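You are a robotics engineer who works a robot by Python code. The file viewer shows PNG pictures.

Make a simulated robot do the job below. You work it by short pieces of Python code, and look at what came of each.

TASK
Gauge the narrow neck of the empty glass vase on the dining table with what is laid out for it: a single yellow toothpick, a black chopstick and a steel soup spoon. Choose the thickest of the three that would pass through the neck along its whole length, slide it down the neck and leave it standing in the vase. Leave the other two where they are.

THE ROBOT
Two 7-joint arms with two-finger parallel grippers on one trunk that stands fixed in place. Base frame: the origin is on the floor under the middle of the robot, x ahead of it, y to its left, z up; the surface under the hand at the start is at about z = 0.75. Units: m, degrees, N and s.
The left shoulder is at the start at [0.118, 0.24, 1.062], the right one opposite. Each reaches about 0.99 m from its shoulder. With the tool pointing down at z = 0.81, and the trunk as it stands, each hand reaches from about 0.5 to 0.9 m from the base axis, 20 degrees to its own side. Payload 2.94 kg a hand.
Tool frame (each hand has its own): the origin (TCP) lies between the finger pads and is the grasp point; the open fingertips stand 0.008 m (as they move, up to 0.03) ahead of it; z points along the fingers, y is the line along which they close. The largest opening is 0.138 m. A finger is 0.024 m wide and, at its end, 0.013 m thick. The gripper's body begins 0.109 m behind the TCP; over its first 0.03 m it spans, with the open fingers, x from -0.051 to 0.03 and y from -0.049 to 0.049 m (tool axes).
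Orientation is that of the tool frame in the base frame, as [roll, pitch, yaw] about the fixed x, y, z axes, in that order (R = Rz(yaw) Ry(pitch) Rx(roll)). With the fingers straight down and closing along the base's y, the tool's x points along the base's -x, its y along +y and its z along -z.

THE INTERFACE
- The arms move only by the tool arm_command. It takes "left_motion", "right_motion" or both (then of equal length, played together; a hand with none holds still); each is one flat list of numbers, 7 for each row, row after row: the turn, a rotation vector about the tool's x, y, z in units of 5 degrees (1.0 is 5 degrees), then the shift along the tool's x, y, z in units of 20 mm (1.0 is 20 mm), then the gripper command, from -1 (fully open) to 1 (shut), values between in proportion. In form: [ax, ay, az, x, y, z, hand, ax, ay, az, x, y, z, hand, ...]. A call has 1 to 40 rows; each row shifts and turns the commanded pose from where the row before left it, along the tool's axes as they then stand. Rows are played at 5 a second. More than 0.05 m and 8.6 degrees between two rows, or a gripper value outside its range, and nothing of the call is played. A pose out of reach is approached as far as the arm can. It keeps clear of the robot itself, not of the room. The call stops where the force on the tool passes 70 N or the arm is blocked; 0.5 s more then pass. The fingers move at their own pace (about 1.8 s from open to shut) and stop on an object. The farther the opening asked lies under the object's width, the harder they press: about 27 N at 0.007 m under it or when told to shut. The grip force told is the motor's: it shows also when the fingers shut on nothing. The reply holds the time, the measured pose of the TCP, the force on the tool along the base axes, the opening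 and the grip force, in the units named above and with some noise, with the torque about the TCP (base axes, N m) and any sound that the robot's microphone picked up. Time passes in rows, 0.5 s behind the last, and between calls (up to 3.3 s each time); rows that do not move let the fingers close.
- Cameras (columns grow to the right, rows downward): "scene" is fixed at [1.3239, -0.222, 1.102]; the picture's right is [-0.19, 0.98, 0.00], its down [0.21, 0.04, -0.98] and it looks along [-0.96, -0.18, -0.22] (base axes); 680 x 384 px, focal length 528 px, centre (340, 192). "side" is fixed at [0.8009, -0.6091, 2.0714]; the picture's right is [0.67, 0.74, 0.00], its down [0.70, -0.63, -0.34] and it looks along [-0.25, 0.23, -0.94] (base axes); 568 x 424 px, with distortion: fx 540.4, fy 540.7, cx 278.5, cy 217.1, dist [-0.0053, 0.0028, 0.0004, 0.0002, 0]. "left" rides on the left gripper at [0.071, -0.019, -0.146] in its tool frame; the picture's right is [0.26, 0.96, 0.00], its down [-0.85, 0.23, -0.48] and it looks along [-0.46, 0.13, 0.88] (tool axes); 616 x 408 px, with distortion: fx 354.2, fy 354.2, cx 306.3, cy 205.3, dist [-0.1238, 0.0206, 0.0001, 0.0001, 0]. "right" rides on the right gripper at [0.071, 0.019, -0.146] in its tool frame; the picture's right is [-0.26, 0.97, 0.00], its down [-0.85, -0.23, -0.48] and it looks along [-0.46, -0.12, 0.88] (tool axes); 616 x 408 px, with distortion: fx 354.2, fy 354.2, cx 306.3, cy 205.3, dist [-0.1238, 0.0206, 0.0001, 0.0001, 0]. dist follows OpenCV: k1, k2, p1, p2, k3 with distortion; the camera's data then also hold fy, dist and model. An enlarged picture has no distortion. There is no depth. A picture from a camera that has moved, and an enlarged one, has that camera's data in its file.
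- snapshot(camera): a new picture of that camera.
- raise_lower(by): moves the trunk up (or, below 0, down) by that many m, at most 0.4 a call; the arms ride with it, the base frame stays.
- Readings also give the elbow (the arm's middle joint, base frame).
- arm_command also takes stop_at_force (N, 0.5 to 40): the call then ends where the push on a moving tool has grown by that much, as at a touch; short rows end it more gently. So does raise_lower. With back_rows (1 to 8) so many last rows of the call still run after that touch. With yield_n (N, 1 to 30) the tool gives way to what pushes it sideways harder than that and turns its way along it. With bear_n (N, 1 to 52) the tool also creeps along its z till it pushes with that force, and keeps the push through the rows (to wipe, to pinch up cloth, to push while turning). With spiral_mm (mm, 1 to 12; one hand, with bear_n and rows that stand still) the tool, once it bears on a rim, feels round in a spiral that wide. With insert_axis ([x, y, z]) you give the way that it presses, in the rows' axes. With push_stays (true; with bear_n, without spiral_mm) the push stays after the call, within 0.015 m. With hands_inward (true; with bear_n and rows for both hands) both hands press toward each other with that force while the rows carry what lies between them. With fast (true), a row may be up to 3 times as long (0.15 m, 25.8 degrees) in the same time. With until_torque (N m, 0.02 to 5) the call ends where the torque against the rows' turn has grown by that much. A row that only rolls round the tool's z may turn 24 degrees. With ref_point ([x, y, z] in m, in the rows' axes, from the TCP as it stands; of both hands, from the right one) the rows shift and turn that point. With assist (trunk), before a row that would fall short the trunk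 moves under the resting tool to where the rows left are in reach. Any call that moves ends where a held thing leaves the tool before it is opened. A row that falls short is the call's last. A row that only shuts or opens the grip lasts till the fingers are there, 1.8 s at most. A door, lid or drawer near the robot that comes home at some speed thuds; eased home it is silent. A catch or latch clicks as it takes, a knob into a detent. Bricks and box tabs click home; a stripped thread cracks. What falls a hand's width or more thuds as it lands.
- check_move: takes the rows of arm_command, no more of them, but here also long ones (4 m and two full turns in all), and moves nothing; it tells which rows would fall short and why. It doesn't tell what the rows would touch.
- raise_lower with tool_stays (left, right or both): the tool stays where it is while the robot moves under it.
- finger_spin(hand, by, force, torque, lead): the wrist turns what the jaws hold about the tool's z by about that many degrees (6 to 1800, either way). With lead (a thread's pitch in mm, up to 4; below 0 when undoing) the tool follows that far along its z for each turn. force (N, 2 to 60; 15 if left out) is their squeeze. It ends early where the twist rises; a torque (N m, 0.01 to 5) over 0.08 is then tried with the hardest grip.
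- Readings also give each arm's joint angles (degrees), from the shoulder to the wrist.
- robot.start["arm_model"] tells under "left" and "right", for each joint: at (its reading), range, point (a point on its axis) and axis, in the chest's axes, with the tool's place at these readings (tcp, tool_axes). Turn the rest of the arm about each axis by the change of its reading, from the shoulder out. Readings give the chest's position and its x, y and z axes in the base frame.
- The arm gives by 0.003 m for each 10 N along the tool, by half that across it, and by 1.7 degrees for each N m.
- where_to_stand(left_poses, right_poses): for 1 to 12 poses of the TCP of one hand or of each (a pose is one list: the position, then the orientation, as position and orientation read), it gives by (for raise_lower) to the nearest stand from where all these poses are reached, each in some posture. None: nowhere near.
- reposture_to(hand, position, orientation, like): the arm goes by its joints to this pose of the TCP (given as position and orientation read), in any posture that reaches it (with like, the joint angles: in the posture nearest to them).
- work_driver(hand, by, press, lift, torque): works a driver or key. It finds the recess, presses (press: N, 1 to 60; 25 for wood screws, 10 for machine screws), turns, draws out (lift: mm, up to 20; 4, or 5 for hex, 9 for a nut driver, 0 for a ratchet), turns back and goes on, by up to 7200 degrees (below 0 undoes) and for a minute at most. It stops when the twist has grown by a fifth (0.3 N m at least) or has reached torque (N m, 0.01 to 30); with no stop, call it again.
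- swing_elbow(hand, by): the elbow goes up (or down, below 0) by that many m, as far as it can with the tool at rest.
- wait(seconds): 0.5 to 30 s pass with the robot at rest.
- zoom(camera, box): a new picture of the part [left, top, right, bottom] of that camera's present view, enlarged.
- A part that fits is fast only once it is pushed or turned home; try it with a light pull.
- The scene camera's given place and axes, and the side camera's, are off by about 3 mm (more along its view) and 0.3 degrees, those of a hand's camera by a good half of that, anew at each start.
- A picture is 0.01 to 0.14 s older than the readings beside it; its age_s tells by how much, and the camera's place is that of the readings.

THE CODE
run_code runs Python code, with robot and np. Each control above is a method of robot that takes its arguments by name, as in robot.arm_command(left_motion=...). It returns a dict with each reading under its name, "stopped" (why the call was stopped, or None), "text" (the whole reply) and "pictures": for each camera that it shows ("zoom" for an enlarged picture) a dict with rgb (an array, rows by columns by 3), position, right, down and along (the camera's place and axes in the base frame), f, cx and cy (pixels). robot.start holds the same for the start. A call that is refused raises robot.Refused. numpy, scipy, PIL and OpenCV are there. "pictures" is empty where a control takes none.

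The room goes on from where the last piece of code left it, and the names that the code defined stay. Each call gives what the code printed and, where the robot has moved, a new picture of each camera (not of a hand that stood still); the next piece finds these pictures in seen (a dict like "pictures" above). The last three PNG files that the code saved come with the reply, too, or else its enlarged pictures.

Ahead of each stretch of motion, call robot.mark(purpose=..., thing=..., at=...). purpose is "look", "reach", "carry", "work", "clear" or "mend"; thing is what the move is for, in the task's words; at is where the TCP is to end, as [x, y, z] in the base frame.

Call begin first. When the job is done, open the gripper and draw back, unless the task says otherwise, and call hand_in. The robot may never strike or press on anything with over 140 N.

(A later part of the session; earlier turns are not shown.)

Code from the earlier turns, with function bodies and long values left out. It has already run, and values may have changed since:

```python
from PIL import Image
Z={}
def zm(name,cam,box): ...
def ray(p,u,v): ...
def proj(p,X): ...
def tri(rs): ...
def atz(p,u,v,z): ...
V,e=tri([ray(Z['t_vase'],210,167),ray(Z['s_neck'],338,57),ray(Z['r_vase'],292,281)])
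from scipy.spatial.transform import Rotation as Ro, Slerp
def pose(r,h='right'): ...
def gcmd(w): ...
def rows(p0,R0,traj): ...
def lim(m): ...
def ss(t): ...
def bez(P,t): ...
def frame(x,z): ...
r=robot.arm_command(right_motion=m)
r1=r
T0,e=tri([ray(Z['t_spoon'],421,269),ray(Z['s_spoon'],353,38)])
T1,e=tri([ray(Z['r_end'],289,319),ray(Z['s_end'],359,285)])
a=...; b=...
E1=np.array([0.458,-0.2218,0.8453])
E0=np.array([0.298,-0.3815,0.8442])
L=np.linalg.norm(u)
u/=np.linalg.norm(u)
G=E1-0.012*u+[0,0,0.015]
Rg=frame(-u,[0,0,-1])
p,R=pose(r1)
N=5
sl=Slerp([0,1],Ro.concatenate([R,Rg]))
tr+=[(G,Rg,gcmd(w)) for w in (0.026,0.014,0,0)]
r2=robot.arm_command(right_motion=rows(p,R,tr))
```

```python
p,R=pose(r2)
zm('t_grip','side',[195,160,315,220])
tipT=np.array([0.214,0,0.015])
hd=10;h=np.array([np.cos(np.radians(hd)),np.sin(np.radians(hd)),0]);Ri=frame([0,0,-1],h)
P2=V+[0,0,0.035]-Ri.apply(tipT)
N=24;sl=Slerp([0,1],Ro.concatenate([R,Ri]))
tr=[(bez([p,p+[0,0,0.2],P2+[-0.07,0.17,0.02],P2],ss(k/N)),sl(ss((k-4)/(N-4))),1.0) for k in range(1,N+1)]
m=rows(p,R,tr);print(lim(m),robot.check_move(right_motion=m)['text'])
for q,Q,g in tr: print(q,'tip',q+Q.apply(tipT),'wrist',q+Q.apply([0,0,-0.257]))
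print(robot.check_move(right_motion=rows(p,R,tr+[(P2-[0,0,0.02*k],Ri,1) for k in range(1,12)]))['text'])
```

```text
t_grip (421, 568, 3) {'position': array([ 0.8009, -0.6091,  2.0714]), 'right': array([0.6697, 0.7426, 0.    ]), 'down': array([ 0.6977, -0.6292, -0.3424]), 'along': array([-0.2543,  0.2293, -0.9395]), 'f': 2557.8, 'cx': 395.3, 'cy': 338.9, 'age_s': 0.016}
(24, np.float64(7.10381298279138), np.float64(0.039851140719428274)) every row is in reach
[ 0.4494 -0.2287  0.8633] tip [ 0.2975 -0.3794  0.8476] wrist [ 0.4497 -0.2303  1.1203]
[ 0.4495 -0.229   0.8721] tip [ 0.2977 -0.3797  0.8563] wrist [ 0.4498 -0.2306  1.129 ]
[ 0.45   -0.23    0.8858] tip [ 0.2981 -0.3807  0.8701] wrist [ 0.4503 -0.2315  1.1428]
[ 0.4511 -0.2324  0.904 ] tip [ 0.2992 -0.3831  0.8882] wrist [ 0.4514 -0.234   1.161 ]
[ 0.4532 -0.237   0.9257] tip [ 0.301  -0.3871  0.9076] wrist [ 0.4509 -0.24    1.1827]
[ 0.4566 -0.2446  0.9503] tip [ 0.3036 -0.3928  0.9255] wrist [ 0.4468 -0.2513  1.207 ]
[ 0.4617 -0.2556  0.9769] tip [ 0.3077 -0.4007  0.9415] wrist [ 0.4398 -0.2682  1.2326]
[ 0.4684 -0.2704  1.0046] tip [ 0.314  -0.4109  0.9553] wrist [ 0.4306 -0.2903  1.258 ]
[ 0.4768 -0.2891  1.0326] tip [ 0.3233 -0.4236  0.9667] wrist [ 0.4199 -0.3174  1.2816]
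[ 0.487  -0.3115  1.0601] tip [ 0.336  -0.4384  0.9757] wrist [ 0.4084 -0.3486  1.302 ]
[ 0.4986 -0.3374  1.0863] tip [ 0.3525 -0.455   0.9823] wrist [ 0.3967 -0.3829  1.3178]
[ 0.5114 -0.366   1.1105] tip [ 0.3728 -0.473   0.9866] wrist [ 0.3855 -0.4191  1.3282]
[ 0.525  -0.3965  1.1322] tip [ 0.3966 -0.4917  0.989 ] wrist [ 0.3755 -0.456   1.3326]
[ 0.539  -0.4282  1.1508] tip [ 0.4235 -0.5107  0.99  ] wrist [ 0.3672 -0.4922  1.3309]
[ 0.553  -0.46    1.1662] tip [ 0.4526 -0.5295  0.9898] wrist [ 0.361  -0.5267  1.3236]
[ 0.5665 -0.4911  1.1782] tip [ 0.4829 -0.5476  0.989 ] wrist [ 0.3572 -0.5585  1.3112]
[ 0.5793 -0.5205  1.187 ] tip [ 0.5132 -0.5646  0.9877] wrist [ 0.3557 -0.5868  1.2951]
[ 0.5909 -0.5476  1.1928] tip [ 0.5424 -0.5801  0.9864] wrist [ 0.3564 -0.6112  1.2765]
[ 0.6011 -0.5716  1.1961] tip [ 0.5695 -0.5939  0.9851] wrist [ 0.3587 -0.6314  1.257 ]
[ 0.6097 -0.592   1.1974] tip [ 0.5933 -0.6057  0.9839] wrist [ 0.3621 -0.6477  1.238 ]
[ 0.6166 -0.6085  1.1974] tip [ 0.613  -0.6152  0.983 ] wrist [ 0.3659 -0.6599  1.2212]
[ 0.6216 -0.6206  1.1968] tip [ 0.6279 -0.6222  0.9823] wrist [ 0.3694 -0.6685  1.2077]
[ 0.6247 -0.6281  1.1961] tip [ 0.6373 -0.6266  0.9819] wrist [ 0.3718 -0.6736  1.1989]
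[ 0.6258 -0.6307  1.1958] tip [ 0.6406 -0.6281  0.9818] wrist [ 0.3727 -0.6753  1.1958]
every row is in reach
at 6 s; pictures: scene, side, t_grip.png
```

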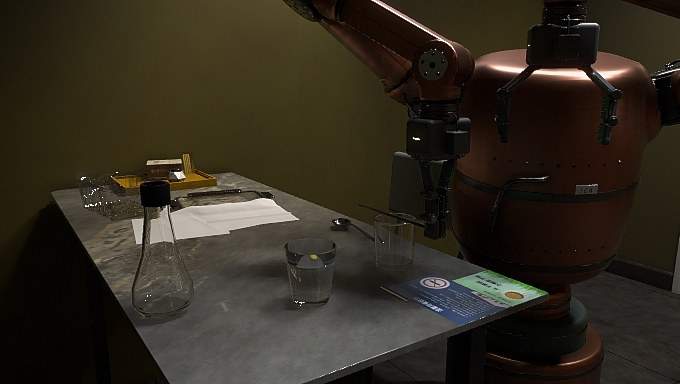

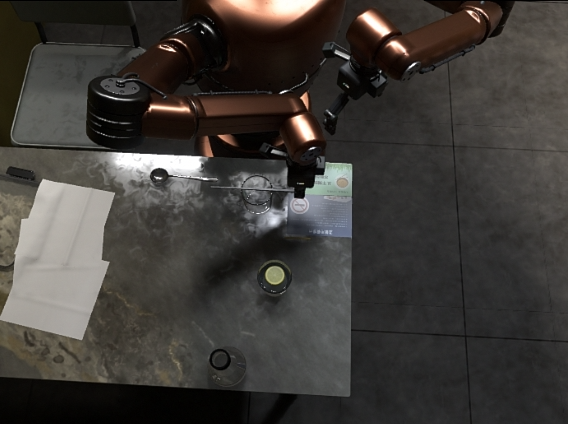

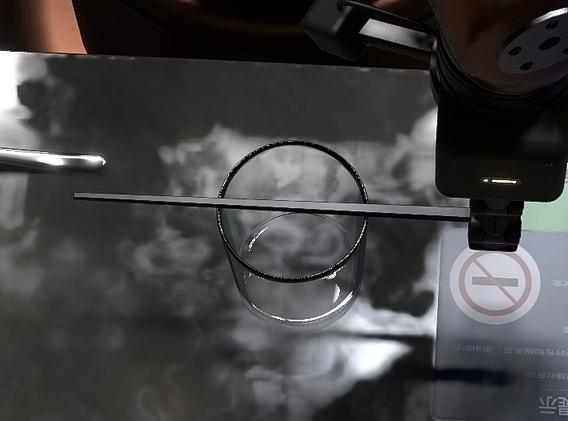

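```python
robot.mark(purpose='carry',thing='black chopstick',at=[float(x) for x in P2])
r3=robot.arm_command(right_motion=m);print(r3['text'])
zm('s_over','scene',[70,20,230,220]);zm('s_tip','scene',[120,140,190,215]);zm('t_over','side',[170,320,270,424]);
```

```text
clock: 11.9
left_position: [0.429, -0.0497, 1.0023]
left_orientation: [179.9, -0.1, -180.0]
left_wrist_force: [-0.4, -0.8, 0.5]
left_moment: [0.03, -0.02, -0.01]
left_gripper_width: 0.1379
left_grip_force: 0.1
left_joint angles: [107.9, 32.1, -53.2, 98.8, -76.3, 109.7, -86.2]
left_elbow: [0.4851, 0.2682, 1.1388]
right_position: [0.6248, -0.6329, 1.1951]
right_orientation: [-22.4, 89.8, -12.2]
right_wrist_force: [-0.3, 0.6, 0.1]
right_moment: [-0.02, -0.02, -0.02]
right_gripper_width: 0.0062
right_grip_force: 26.3
right_joint angles: [-0.5, 76.2, 51.8, 107.1, 90.1, -41.1, -2.5]
right_elbow: [0.0959, -0.6198, 0.9726]
right joints allow a turn about the tool's z of: [170.0, -170.0]
trunk travel left (down, up): [-0.214, 0.52]
chest position: [0.0735, -0.0007, 1.0433]
chest axes: [[0.9795, 0.0001, -0.2012], [0.0, 1.0, 0.0004], [0.2012, -0.0004, 0.9795]]
s_over (384, 680, 3) {'position': array([ 1.3239, -0.222 ,  1.102 ]), 'right': array([-0.1891,  0.982 ,  0.    ]), 'down': array([ 0.2132,  0.0411, -0.9762]), 'along': array([-0.9585, -0.1846, -0.2171]), 'f': 1012.8, 'cx': 652.8, 'cy': 330.2, 'age_s': 0.02}
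s_tip (384, 680, 3) {'position': array([ 1.3239, -0.222 ,  1.102 ]), 'right': array([-0.1891,  0.982 ,  0.    ]), 'down': array([ 0.2132,  0.0411, -0.9762]), 'along': array([-0.9585, -0.1846, -0.2171]), 'f': 2700.9, 'cx': 1287.2, 'cy': 266.2, 'age_s': 0.02}
t_over (421, 568, 3) {'position': array([ 0.8009, -0.6091,  2.0714]), 'right': array([0.6697, 0.7426, 0.    ]), 'down': array([ 0.6977, -0.6292, -0.3424]), 'along': array([-0.2543,  0.2293, -0.9395]), 'f': 2187.8, 'cx': 520.8, 'cy': -416.3, 'age_s': 0.033}
at 12 s; pictures: scene, right, side, s_over.png, s_tip.png, t_over.png
```

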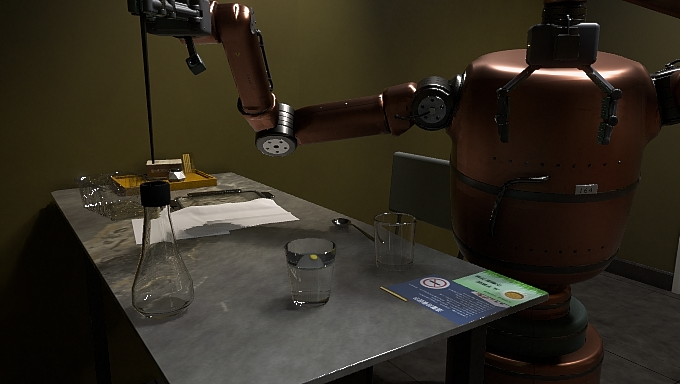

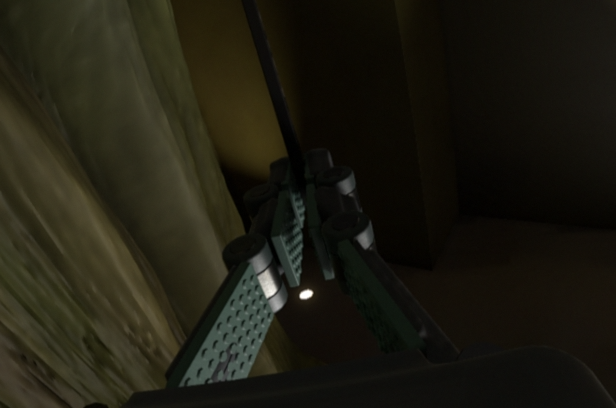

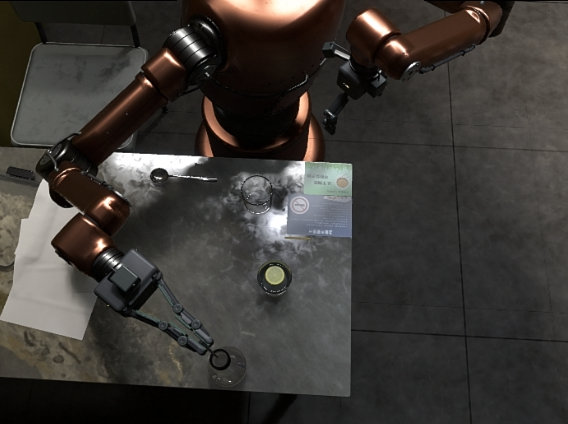

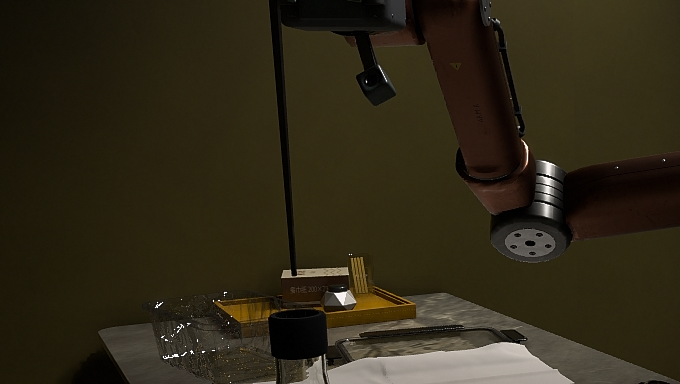

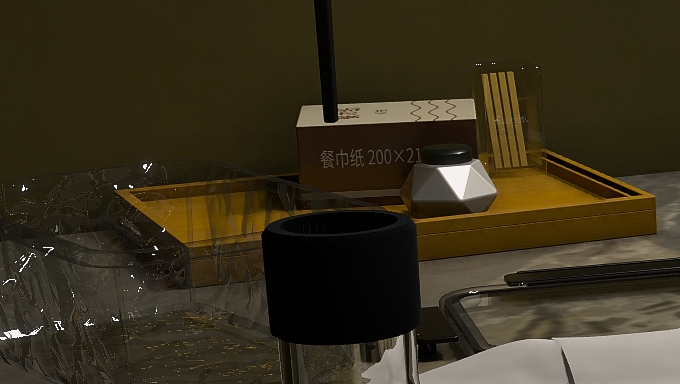

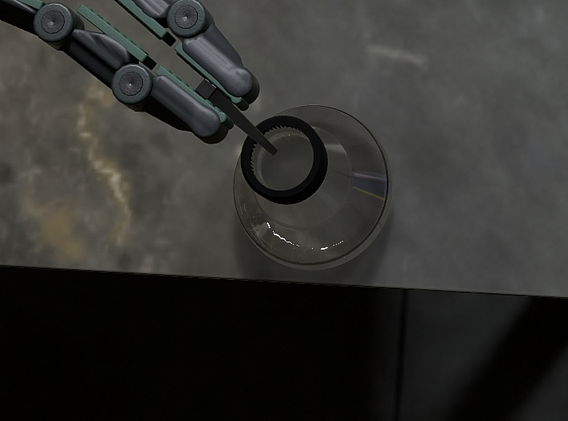

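```python
p,R=pose(r3)
Tp,e=tri([ray(Z['s_tip'],331,121),ray(Z['t_over'],274,151)]);print('tip',Tp,e,'pred',p+R.apply(tipT))
V2,e=tri([ray(Z['s_tip'],339,223),ray(Z['t_over'],282,157)]);print('mouth',V2,e,'off',Tp-V2)
print('top',atz(Z['t_over'],205,89,p[2]+0.011),p+R.apply([-0.011,0,0.015]))
AM=robot.start['arm_model']['right']
def fk(q,r):
    C=np.array(r['chest axes']).T;c=np.array(r['chest position'])
    Rm=np.eye(3);t=np.zeros(3);P=[];A=[]
    for i in range(7):
        pt=np.array(AM['point'][i]);ax=np.array(AM['axis'][i])
        P.append(c+C@(Rm@pt+t));A.append(C@Rm@ax)
        Ri_=Ro.from_rotvec(ax*np.radians(q[i]-AM['at'][i])).as_matrix()
        t=t+Rm@(pt-Ri_@pt);Rm=Rm@Ri_
    return c+C@(Rm@np.array(AM['tcp'])+t),Ro.from_matrix(C@Rm@np.array(AM['tool_axes']).T),np.array(P),np.array(A)
def sim(q,r,tr):
    q=np.array(q,float);out=[]
    for pt,Q,g in tr:
        for it in range(15):
            x,Rx,P,A=fk(q,r)
            J=np.vstack([np.cross(A,x-P).T,A.T]);er=np.r_[pt-x,(Q*Rx.inv()).as_rotvec()]
            q+=np.degrees(0.5*np.linalg.pinv(J)@er)
        out.append((q.copy(),P[3]))
    return out
print(fk(r3['right_joint angles'],r3)[0],fk(r3['right_joint angles'],r3)[2][3])
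print('carry sim',sim(r2['right_joint angles'],r2,tr)[-1])
for hd2 in [10,25,35]:
    t2=[(P2-[0,0,0.23*k/10],Ro.from_euler('z',(hd2-10)*k/10,degrees=True)*Ri,1) for k in range(1,11)]
    o=sim(r3['right_joint angles'],r3,t2);print(hd2,o[4],o[-1])
```

```text
tip [ 0.6419 -0.6269  0.9775] [0.0011, 0.0011] pred [ 0.6403 -0.6304  0.9811]
mouth [ 0.6426 -0.6264  0.9485] [0.001, 0.001] off [-0.0007 -0.0005  0.029 ]
top [ 0.6396 -0.6288  1.2061] [ 0.6395 -0.6302  1.2061]
[ 0.6248 -0.633   1.1957] [ 0.0972 -0.6188  0.9718]
carry sim (array([ -1.0708,  76.5894,  51.7301, 107.3931,  89.706 , -40.5143,
        -1.6271]), array([ 0.0959, -0.619 ,  0.9742]))
10 (array([ -3.7481,  65.1189,  45.6722, 112.1437,  87.1099, -34.8451,
        -9.4394]), array([ 0.0703, -0.5987,  0.9032])) (array([ -4.5983,  54.9816,  39.3346, 111.3162,  90.4968, -30.8514,
       -24.3053]), array([ 0.0527, -0.5676,  0.844 ]))
25 (array([  1.6619,  64.5346,  48.0199, 105.0051, 102.8701, -44.5801,
       -25.0736]), array([ 0.0929, -0.5972,  0.8974])) (array([  6.0052,  54.5125,  45.342 ,  95.8506, 112.7604, -55.3779,
       -47.1849]), array([ 0.1066, -0.566 ,  0.8372]))
35 (array([  5.5102,  64.6547,  48.5531,  99.5818, 109.843 , -51.5475,
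       -32.2706]), array([ 0.1102, -0.5968,  0.8972])) (array([ 12.8783,  57.3538,  45.0034,  83.37  , 120.1997, -69.7399,
       -55.2224]), array([ 0.1439, -0.5729,  0.854 ]))
at 12 s; pictures: none, as the robot has not moved
```

```python
tipT=R.inv().apply(Tp-p);print(tipT)
P3=p+np.array([0.0007,0.0005,0.772-Tp[2]])
robot.mark(purpose='carry',thing='black chopstick',at=[float(x) for x in P3])
r4=robot.swing_elbow(hand='right',by=0.08);print(r4['text'])
zm('s_tip2','scene',[120,140,190,215]);zm('t_over2','side',[170,320,270,424]);
```

```text
[0.2177 0.0031 0.0172]
clock: 13.5
left_position: [0.4292, -0.0497, 1.002]
left_orientation: [179.8, -0.1, -180.0]
left_wrist_force: [-0.4, 0.1, -0.8]
left_moment: [-0.03, -0.01, 0.0]
left_gripper_width: 0.1379
left_grip_force: 0.0
left_joint angles: [107.6, 32.1, -53.4, 98.8, -76.5, 109.5, -86.3]
left_elbow: [0.483, 0.2704, 1.1394]
right_position: [0.6253, -0.6324, 1.1947]
right_orientation: [-25.8, 89.9, -15.7]
right_wrist_force: [-0.1, 0.0, 0.0]
right_moment: [-0.03, -0.04, 0.02]
right_gripper_width: 0.0062
right_grip_force: 25.5
right_joint angles: [-25.1, 84.9, 61.2, 106.0, 102.7, -25.2, -5.8]
right_elbow: [0.0468, -0.6211, 1.0504]
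trunk travel left (down, up): [-0.214, 0.52]
chest position: [0.0727, 0.0005, 1.0465]
chest axes: [[0.9799, 0.0001, -0.1992], [0.0, 1.0, 0.0005], [0.1992, -0.0005, 0.9799]]
s_tip2 (384, 680, 3) {'position': array([ 1.3239, -0.222 ,  1.102 ]), 'right': array([-0.1891,  0.982 ,  0.    ]), 'down': array([ 0.2132,  0.0411, -0.9762]), 'along': array([-0.9585, -0.1846, -0.2171]), 'f': 2700.9, 'cx': 1287.2, 'cy': 266.2, 'age_s': 0.024}
t_over2 (421, 568, 3) {'position': array([ 0.8009, -0.6091,  2.0714]), 'right': array([0.6697, 0.7426, 0.    ]), 'down': array([ 0.6977, -0.6292, -0.3424]), 'along': array([-0.2543,  0.2293, -0.9395]), 'f': 2187.8, 'cx': 520.8, 'cy': -416.3, 'age_s': 0.037}
at 14 s; pictures: scene, right, side, s_tip2.png, t_over2.png
```

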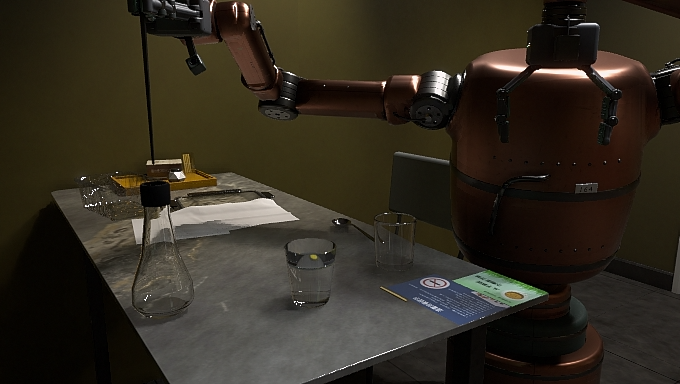

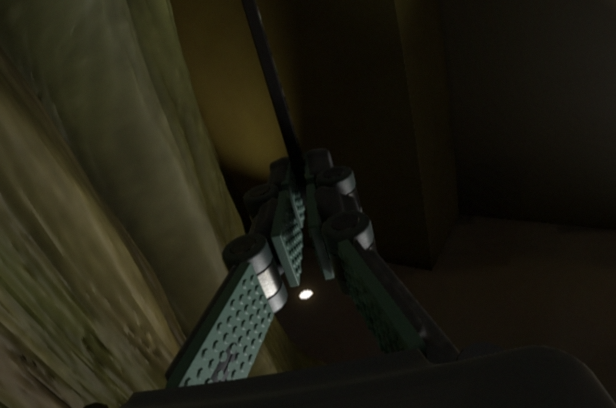

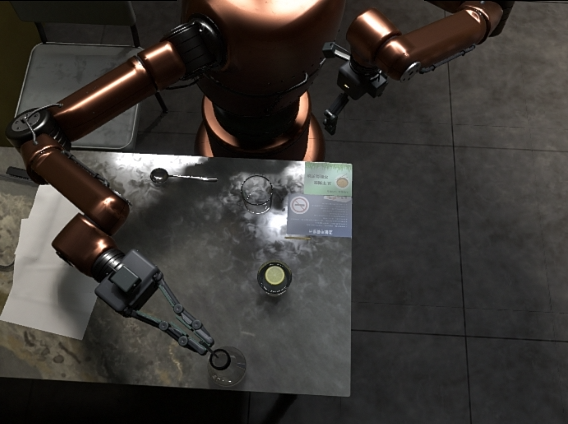

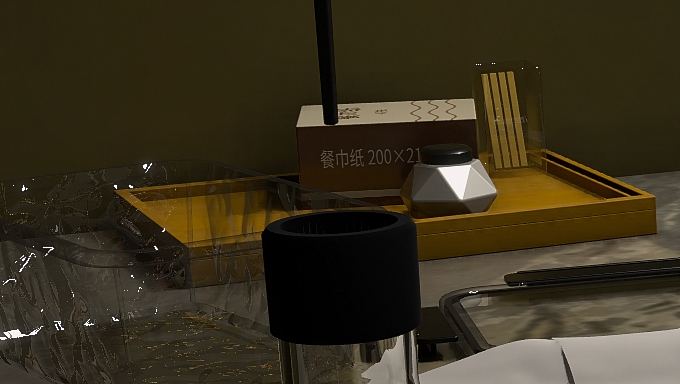

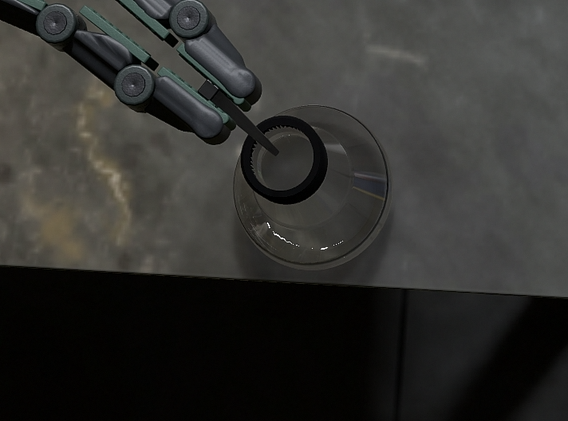

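```python
p,R=pose(r4);N=18
tr=[(p+(P3-p)*ss(k/N),R,1.0) for k in range(1,N+1)]
m=rows(p,R,tr);o=sim(r4['right_joint angles'],r4,tr);c=robot.check_move(right_motion=m);print(lim(m),o[-1],c['text'])
assert o[-1][1][2]>0.89 and c['text'].startswith('every')
r5=robot.arm_command(right_motion=m);print(r5['text'])
for n,c,b in [('s_in','scene',[90,150,240,330]),('s_in2','scene',[115,140,195,215]),('t_in','side',[190,325,260,395])]:
    zm(n,c,b);im=(255*(Z[n]['rgb']/255.)**0.55).astype(np.uint8); Image.fromarray(im).save(n+'.png')
```

```text
(18, np.float64(0.0), np.float64(0.01702153315450115)) (array([-17.0633,  69.0852,  38.4399, 110.1505, 105.9289, -16.0696,
       -27.9409]), array([ 0.0246, -0.6039,  0.9416])) every row is in reach
clock: 17.6
left_position: [0.4291, -0.0498, 1.0023]
left_orientation: [179.9, -0.1, -180.0]
left_wrist_force: [1.2, 0.3, -0.1]
left_moment: [0.0, -0.02, -0.02]
left_gripper_width: 0.1379
left_grip_force: 0.1
left_joint angles: [108.0, 32.1, -53.2, 98.8, -76.3, 109.7, -86.2]
left_elbow: [0.4828, 0.2695, 1.1372]
right_position: [0.6256, -0.6316, 0.99]
right_orientation: [-31.8, 89.9, -21.5]
right_wrist_force: [0.2, -1.1, -0.3]
right_moment: [0.07, -0.03, 0.0]
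right_gripper_width: 0.0062
right_grip_force: 25.8
right_joint angles: [-18.4, 70.3, 38.9, 110.5, 106.9, -14.9, -27.7]
right_elbow: [0.0236, -0.6058, 0.9471]
right joints allow a turn about the tool's z of: [240.0, -150.0]
trunk travel left (down, up): [-0.214, 0.52]
chest position: [0.0724, -0.0019, 1.043]
chest axes: [[0.9794, 0.0001, -0.2019], [0.0, 1.0, 0.0005], [0.2019, -0.0005, 0.9794]]
s_in (384, 680, 3) {'position': array([ 1.3239, -0.222 ,  1.102 ]), 'right': array([-0.1891,  0.982 ,  0.    ]), 'down': array([ 0.2132,  0.0411, -0.9762]), 'along': array([-0.9585, -0.1846, -0.2171]), 'f': 1125.4, 'cx': 713.3, 'cy': 89.6, 'age_s': 0.035}
s_in2 (384, 680, 3) {'position': array([ 1.3239, -0.222 ,  1.102 ]), 'right': array([-0.1891,  0.982 ,  0.    ]), 'down': array([ 0.2132,  0.0411, -0.9762]), 'along': array([-0.9585, -0.1846, -0.2171]), 'f': 2700.9, 'cx': 1287.2, 'cy': 266.2, 'age_s': 0.035}
t_in (421, 568, 3) {'position': array([ 0.8009, -0.6091,  2.0714]), 'right': array([0.6697, 0.7426, 0.    ]), 'down': array([ 0.6977, -0.6292, -0.3424]), 'along': array([-0.2543,  0.2293, -0.9395]), 'f': 3249.6, 'cx': 605.9, 'cy': -648.5, 'age_s': 0.015}
at 18 s; pictures: scene, right, side, s_in.png, s_in2.png, t_in.png
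```

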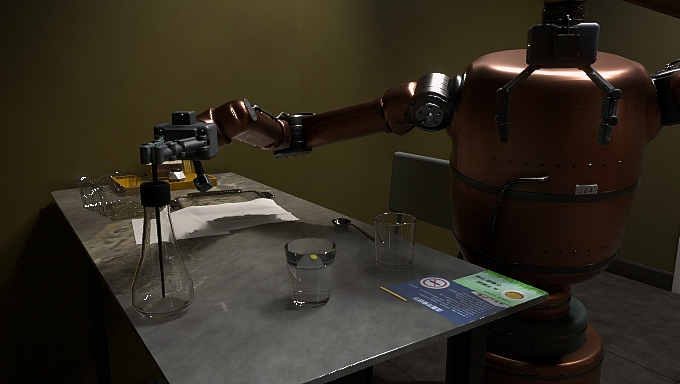

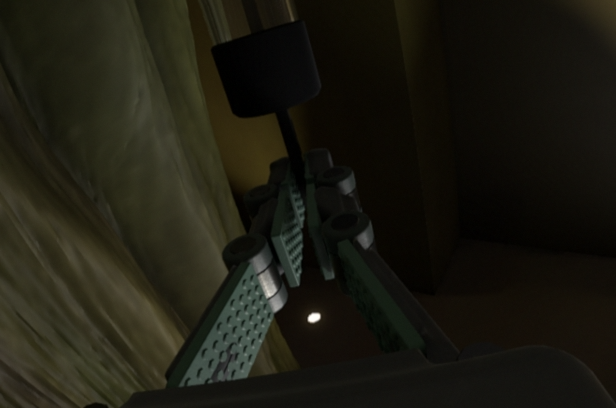

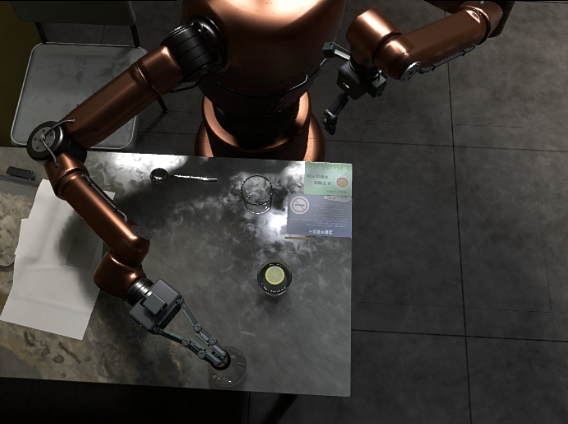

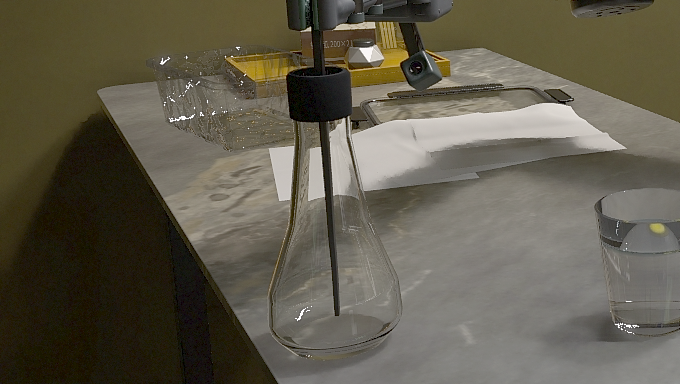

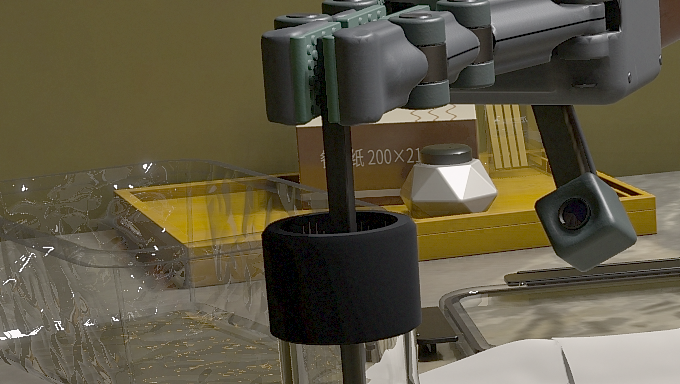

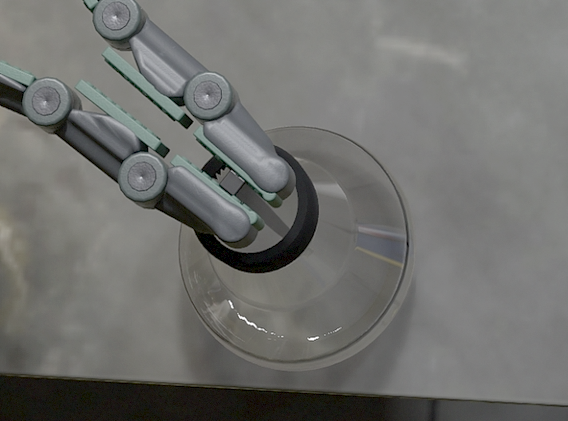

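```python
p,R=pose(r5)
tr=[(p-[0,0,d],R,1.0) for d in np.cumsum([0.003,0.003,0.002,0.002]+[0.0012]*9)]
robot.mark(purpose='carry',thing='black chopstick',at=[float(x) for x in p-[0,0,0.018]])
r6=robot.arm_command(right_motion=rows(p,R,tr),stop_at_force=2.0);print(r6['stopped']);print(r6['text'])
for n,c,b in [('s_in','scene',[90,150,240,330]),('s_in2','scene',[115,140,195,215])]:
    zm(n,c,b);im=(255*(Z[n]['rgb']/255.)**0.55).astype(np.uint8); Image.fromarray(im).save(n+'.png')
p,R=pose(r6);print('tip',p+R.apply(tipT))
```

```text
stopped in row 11 (right hand): the force on the tool changed by as much as was asked; the commanded pose now lies on the row's line, as far along as the tool got
clock: 20.2
left_position: [0.4288, -0.0495, 1.0023]
left_orientation: [179.9, -0.1, -180.0]
left_wrist_force: [-0.2, -0.4, 0.8]
left_moment: [0.0, 0.02, -0.01]
left_gripper_width: 0.1379
left_grip_force: 0.0
left_joint angles: [108.0, 32.1, -53.2, 98.8, -76.3, 109.7, -86.2]
left_elbow: [0.4846, 0.2716, 1.1345]
right_position: [0.6255, -0.6329, 0.9772]
right_orientation: [13.7, 89.9, 23.7]
right_wrist_force: [-0.6, 0.9, 1.9]
right_moment: [0.04, 0.01, 0.0]
right_gripper_width: 0.0062
right_grip_force: 25.9
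right_joint angles: [-16.6, 68.2, 37.8, 110.0, 107.0, -16.1, -29.9]
right_elbow: [0.02, -0.6045, 0.9325]
right joints allow a turn about the tool's z of: [240.0, -140.0]
trunk travel left (down, up): [-0.214, 0.52]
chest position: [0.0721, -0.0017, 1.043]
chest axes: [[0.9795, 0.0001, -0.2016], [0.0, 1.0, 0.0003], [0.2016, -0.0003, 0.9795]]
stopped in row 11 (right hand): the force on the tool changed by as much as was asked; the commanded pose now lies on the row's line, as far along as the tool got
s_in (384, 680, 3) {'position': array([ 1.3239, -0.222 ,  1.102 ]), 'right': array([-0.1891,  0.982 ,  0.    ]), 'down': array([ 0.2132,  0.0411, -0.9762]), 'along': array([-0.9585, -0.1846, -0.2171]), 'f': 1125.4, 'cx': 713.3, 'cy': 89.6, 'age_s': 0.016}
s_in2 (384, 680, 3) {'position': array([ 1.3239, -0.222 ,  1.102 ]), 'right': array([-0.1891,  0.982 ,  0.    ]), 'down': array([ 0.2132,  0.0411, -0.9762]), 'along': array([-0.9585, -0.1846, -0.2171]), 'f': 2700.9, 'cx': 1287.2, 'cy': 266.2, 'age_s': 0.016}
tip [ 0.6422 -0.6267  0.7596]
at 20 s; pictures: scene, right, side, s_in.png, s_in2.png
```

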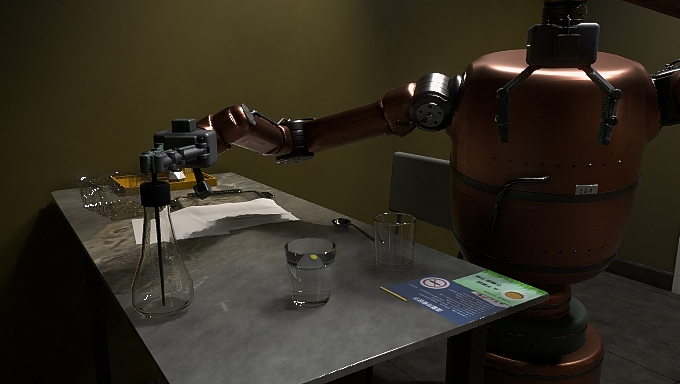

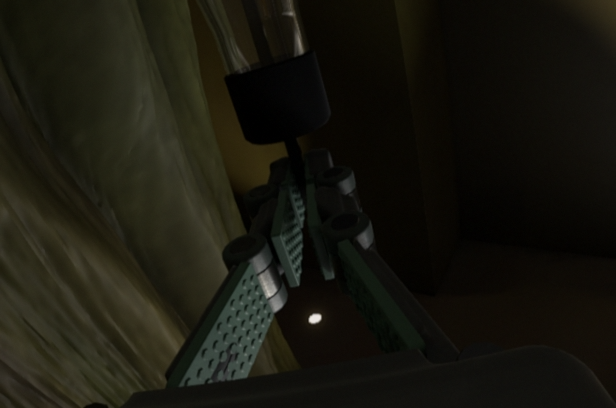

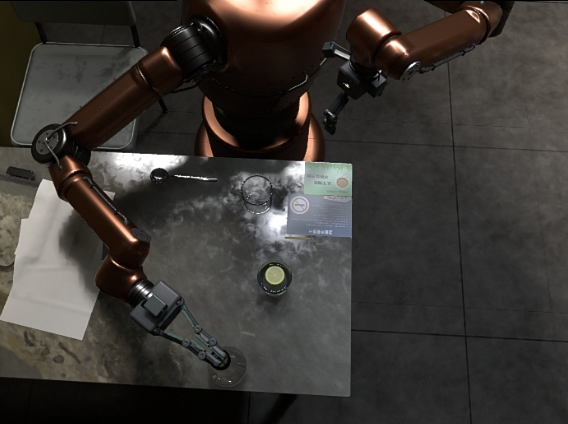

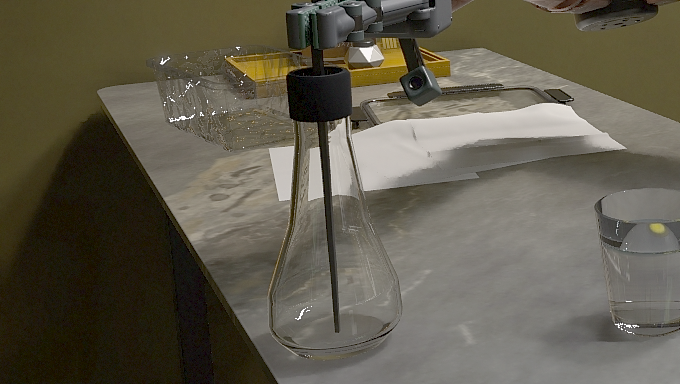

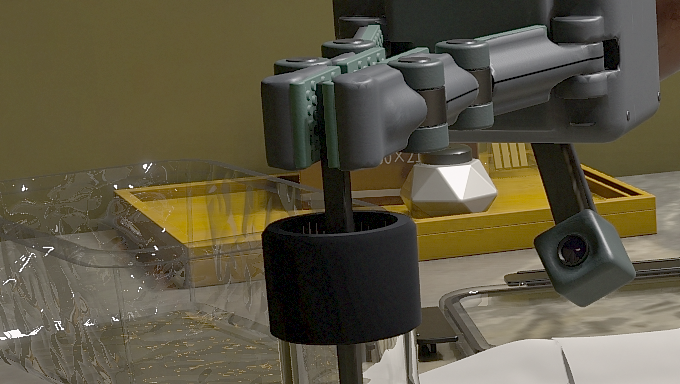

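```python
p,R=pose(r6);P4=p-0.09*h+[0,0,0.07];N=7
tr=[(p,R,gcmd(w)) for w in (0.02,0.04,0.06,0.08)]
tr+=[(p+(P4-p)*ss(k/N),R,-1.0) for k in range(1,N+1)]
m=rows(p,R,tr);c=robot.check_move(right_motion=m);print(c['text'],sim(r6['right_joint angles'],r6,tr)[-1])
assert c['text'].startswith('every')
robot.mark(purpose='clear',thing='black chopstick',at=[float(x) for x in P4])
r7=robot.arm_command(right_motion=m);print(r7['text'])
for n,c,b in [('f_vase','scene',[90,140,240,330]),('f_tools','scene',[320,190,460,310]),('f_top','side',[140,150,360,400])]:
    zm(n,c,b);im=(255*(Z[n]['rgb']/255.)**0.6).astype(np.uint8); Image.fromarray(im).save(n+'.png')
```

```text
every row is in reach (array([-27.8445,  62.5956,  59.0604, 116.779 , 110.34  , -27.2634,
       -26.2136]), array([-0.0413, -0.5883,  0.9375]))
clock: 24.6
left_position: [0.429, -0.0498, 1.0023]
left_orientation: [179.9, -0.1, -180.0]
left_wrist_force: [-0.1, 0.2, 0.1]
left_moment: [0.01, 0.0, 0.04]
left_gripper_width: 0.1379
left_grip_force: 0.0
left_joint angles: [108.0, 32.1, -53.2, 98.7, -76.3, 109.7, -86.2]
left_elbow: [0.4846, 0.2716, 1.1345]
right_position: [0.5389, -0.6498, 1.0464]
right_orientation: [-89.9, 89.8, -79.8]
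right_wrist_force: [-0.3, 0.2, -0.5]
right_moment: [0.03, 0.06, -0.02]
right_gripper_width: 0.1376
right_grip_force: 0.1
right_joint angles: [-26.9, 62.1, 59.2, 116.4, 110.2, -28.5, -26.8]
right_elbow: [-0.04, -0.5862, 0.9335]
right joints allow a turn about the tool's z of: [240.0, -150.0]
trunk travel left (down, up): [-0.214, 0.52]
chest position: [0.0724, -0.0019, 1.0428]
chest axes: [[0.9794, 0.0001, -0.202], [0.0, 1.0, 0.0005], [0.202, -0.0005, 0.9794]]
f_vase (384, 680, 3) {'position': array([ 1.3239, -0.222 ,  1.102 ]), 'right': array([-0.1891,  0.982 ,  0.    ]), 'down': array([ 0.2132,  0.0411, -0.9762]), 'along': array([-0.9585, -0.1846, -0.2171]), 'f': 1066.1, 'cx': 687.2, 'cy': 105.1, 'age_s': 0.028}
f_tools (384, 680, 3) {'position': array([ 1.3239, -0.222 ,  1.102 ]), 'right': array([-0.1891,  0.982 ,  0.    ]), 'down': array([ 0.2132,  0.0411, -0.9762]), 'along': array([-0.9585, -0.1846, -0.2171]), 'f': 1688.1, 'cx': 180.0, 'cy': 6.4, 'age_s': 0.028}
f_top (421, 568, 3) {'position': array([ 0.8009, -0.6091,  2.0714]), 'right': array([0.6697, 0.7426, 0.    ]), 'down': array([ 0.6977, -0.6292, -0.3424]), 'along': array([-0.2543,  0.2293, -0.9395]), 'f': 910.6, 'cx': 332.0, 'cy': 112.9, 'age_s': 0.04}
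at 25 s; pictures: scene, right, side, f_vase.png, f_tools.png, f_top.png
```

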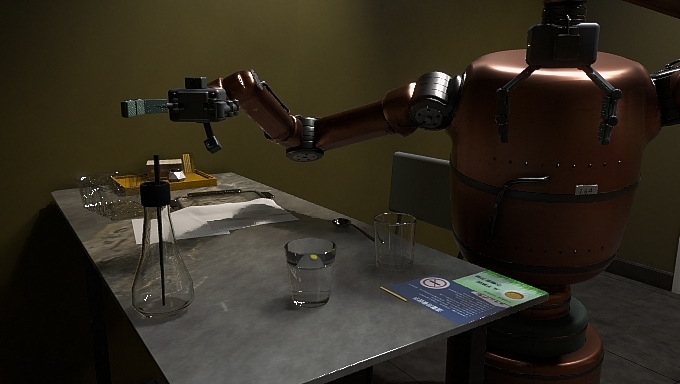

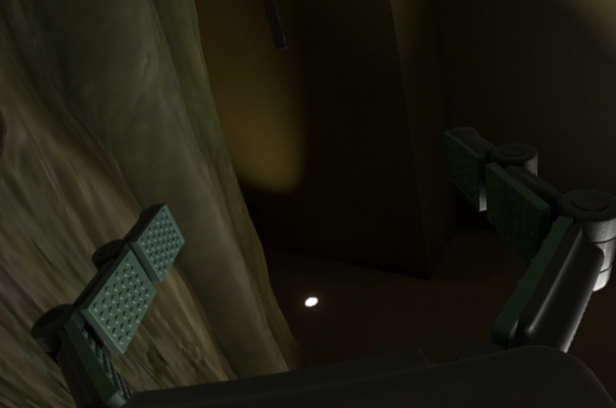

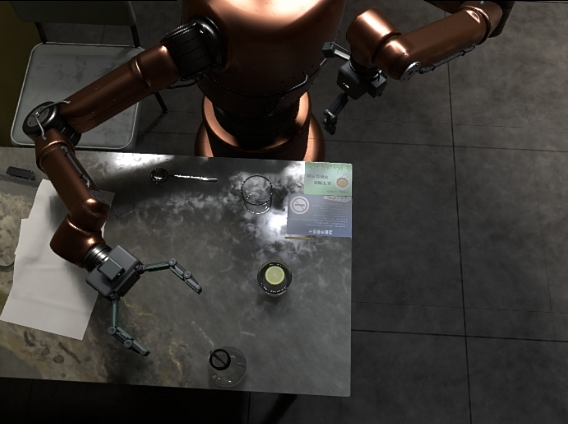

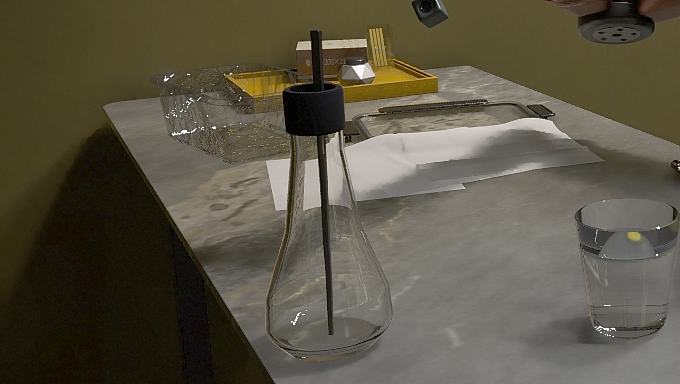

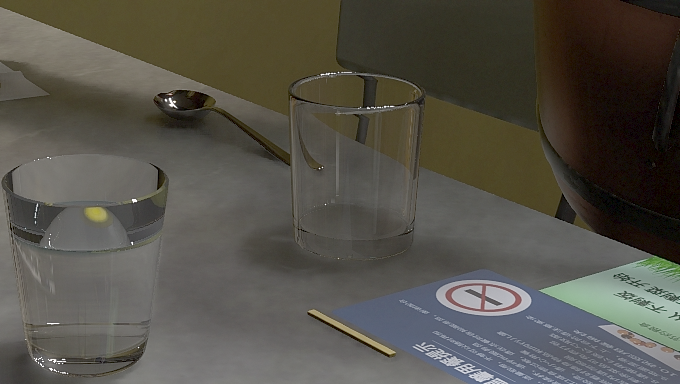

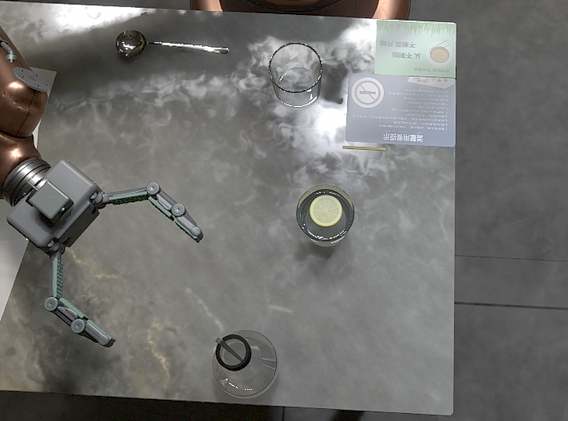

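Request:
hand_in()

```text
Handed in.
```

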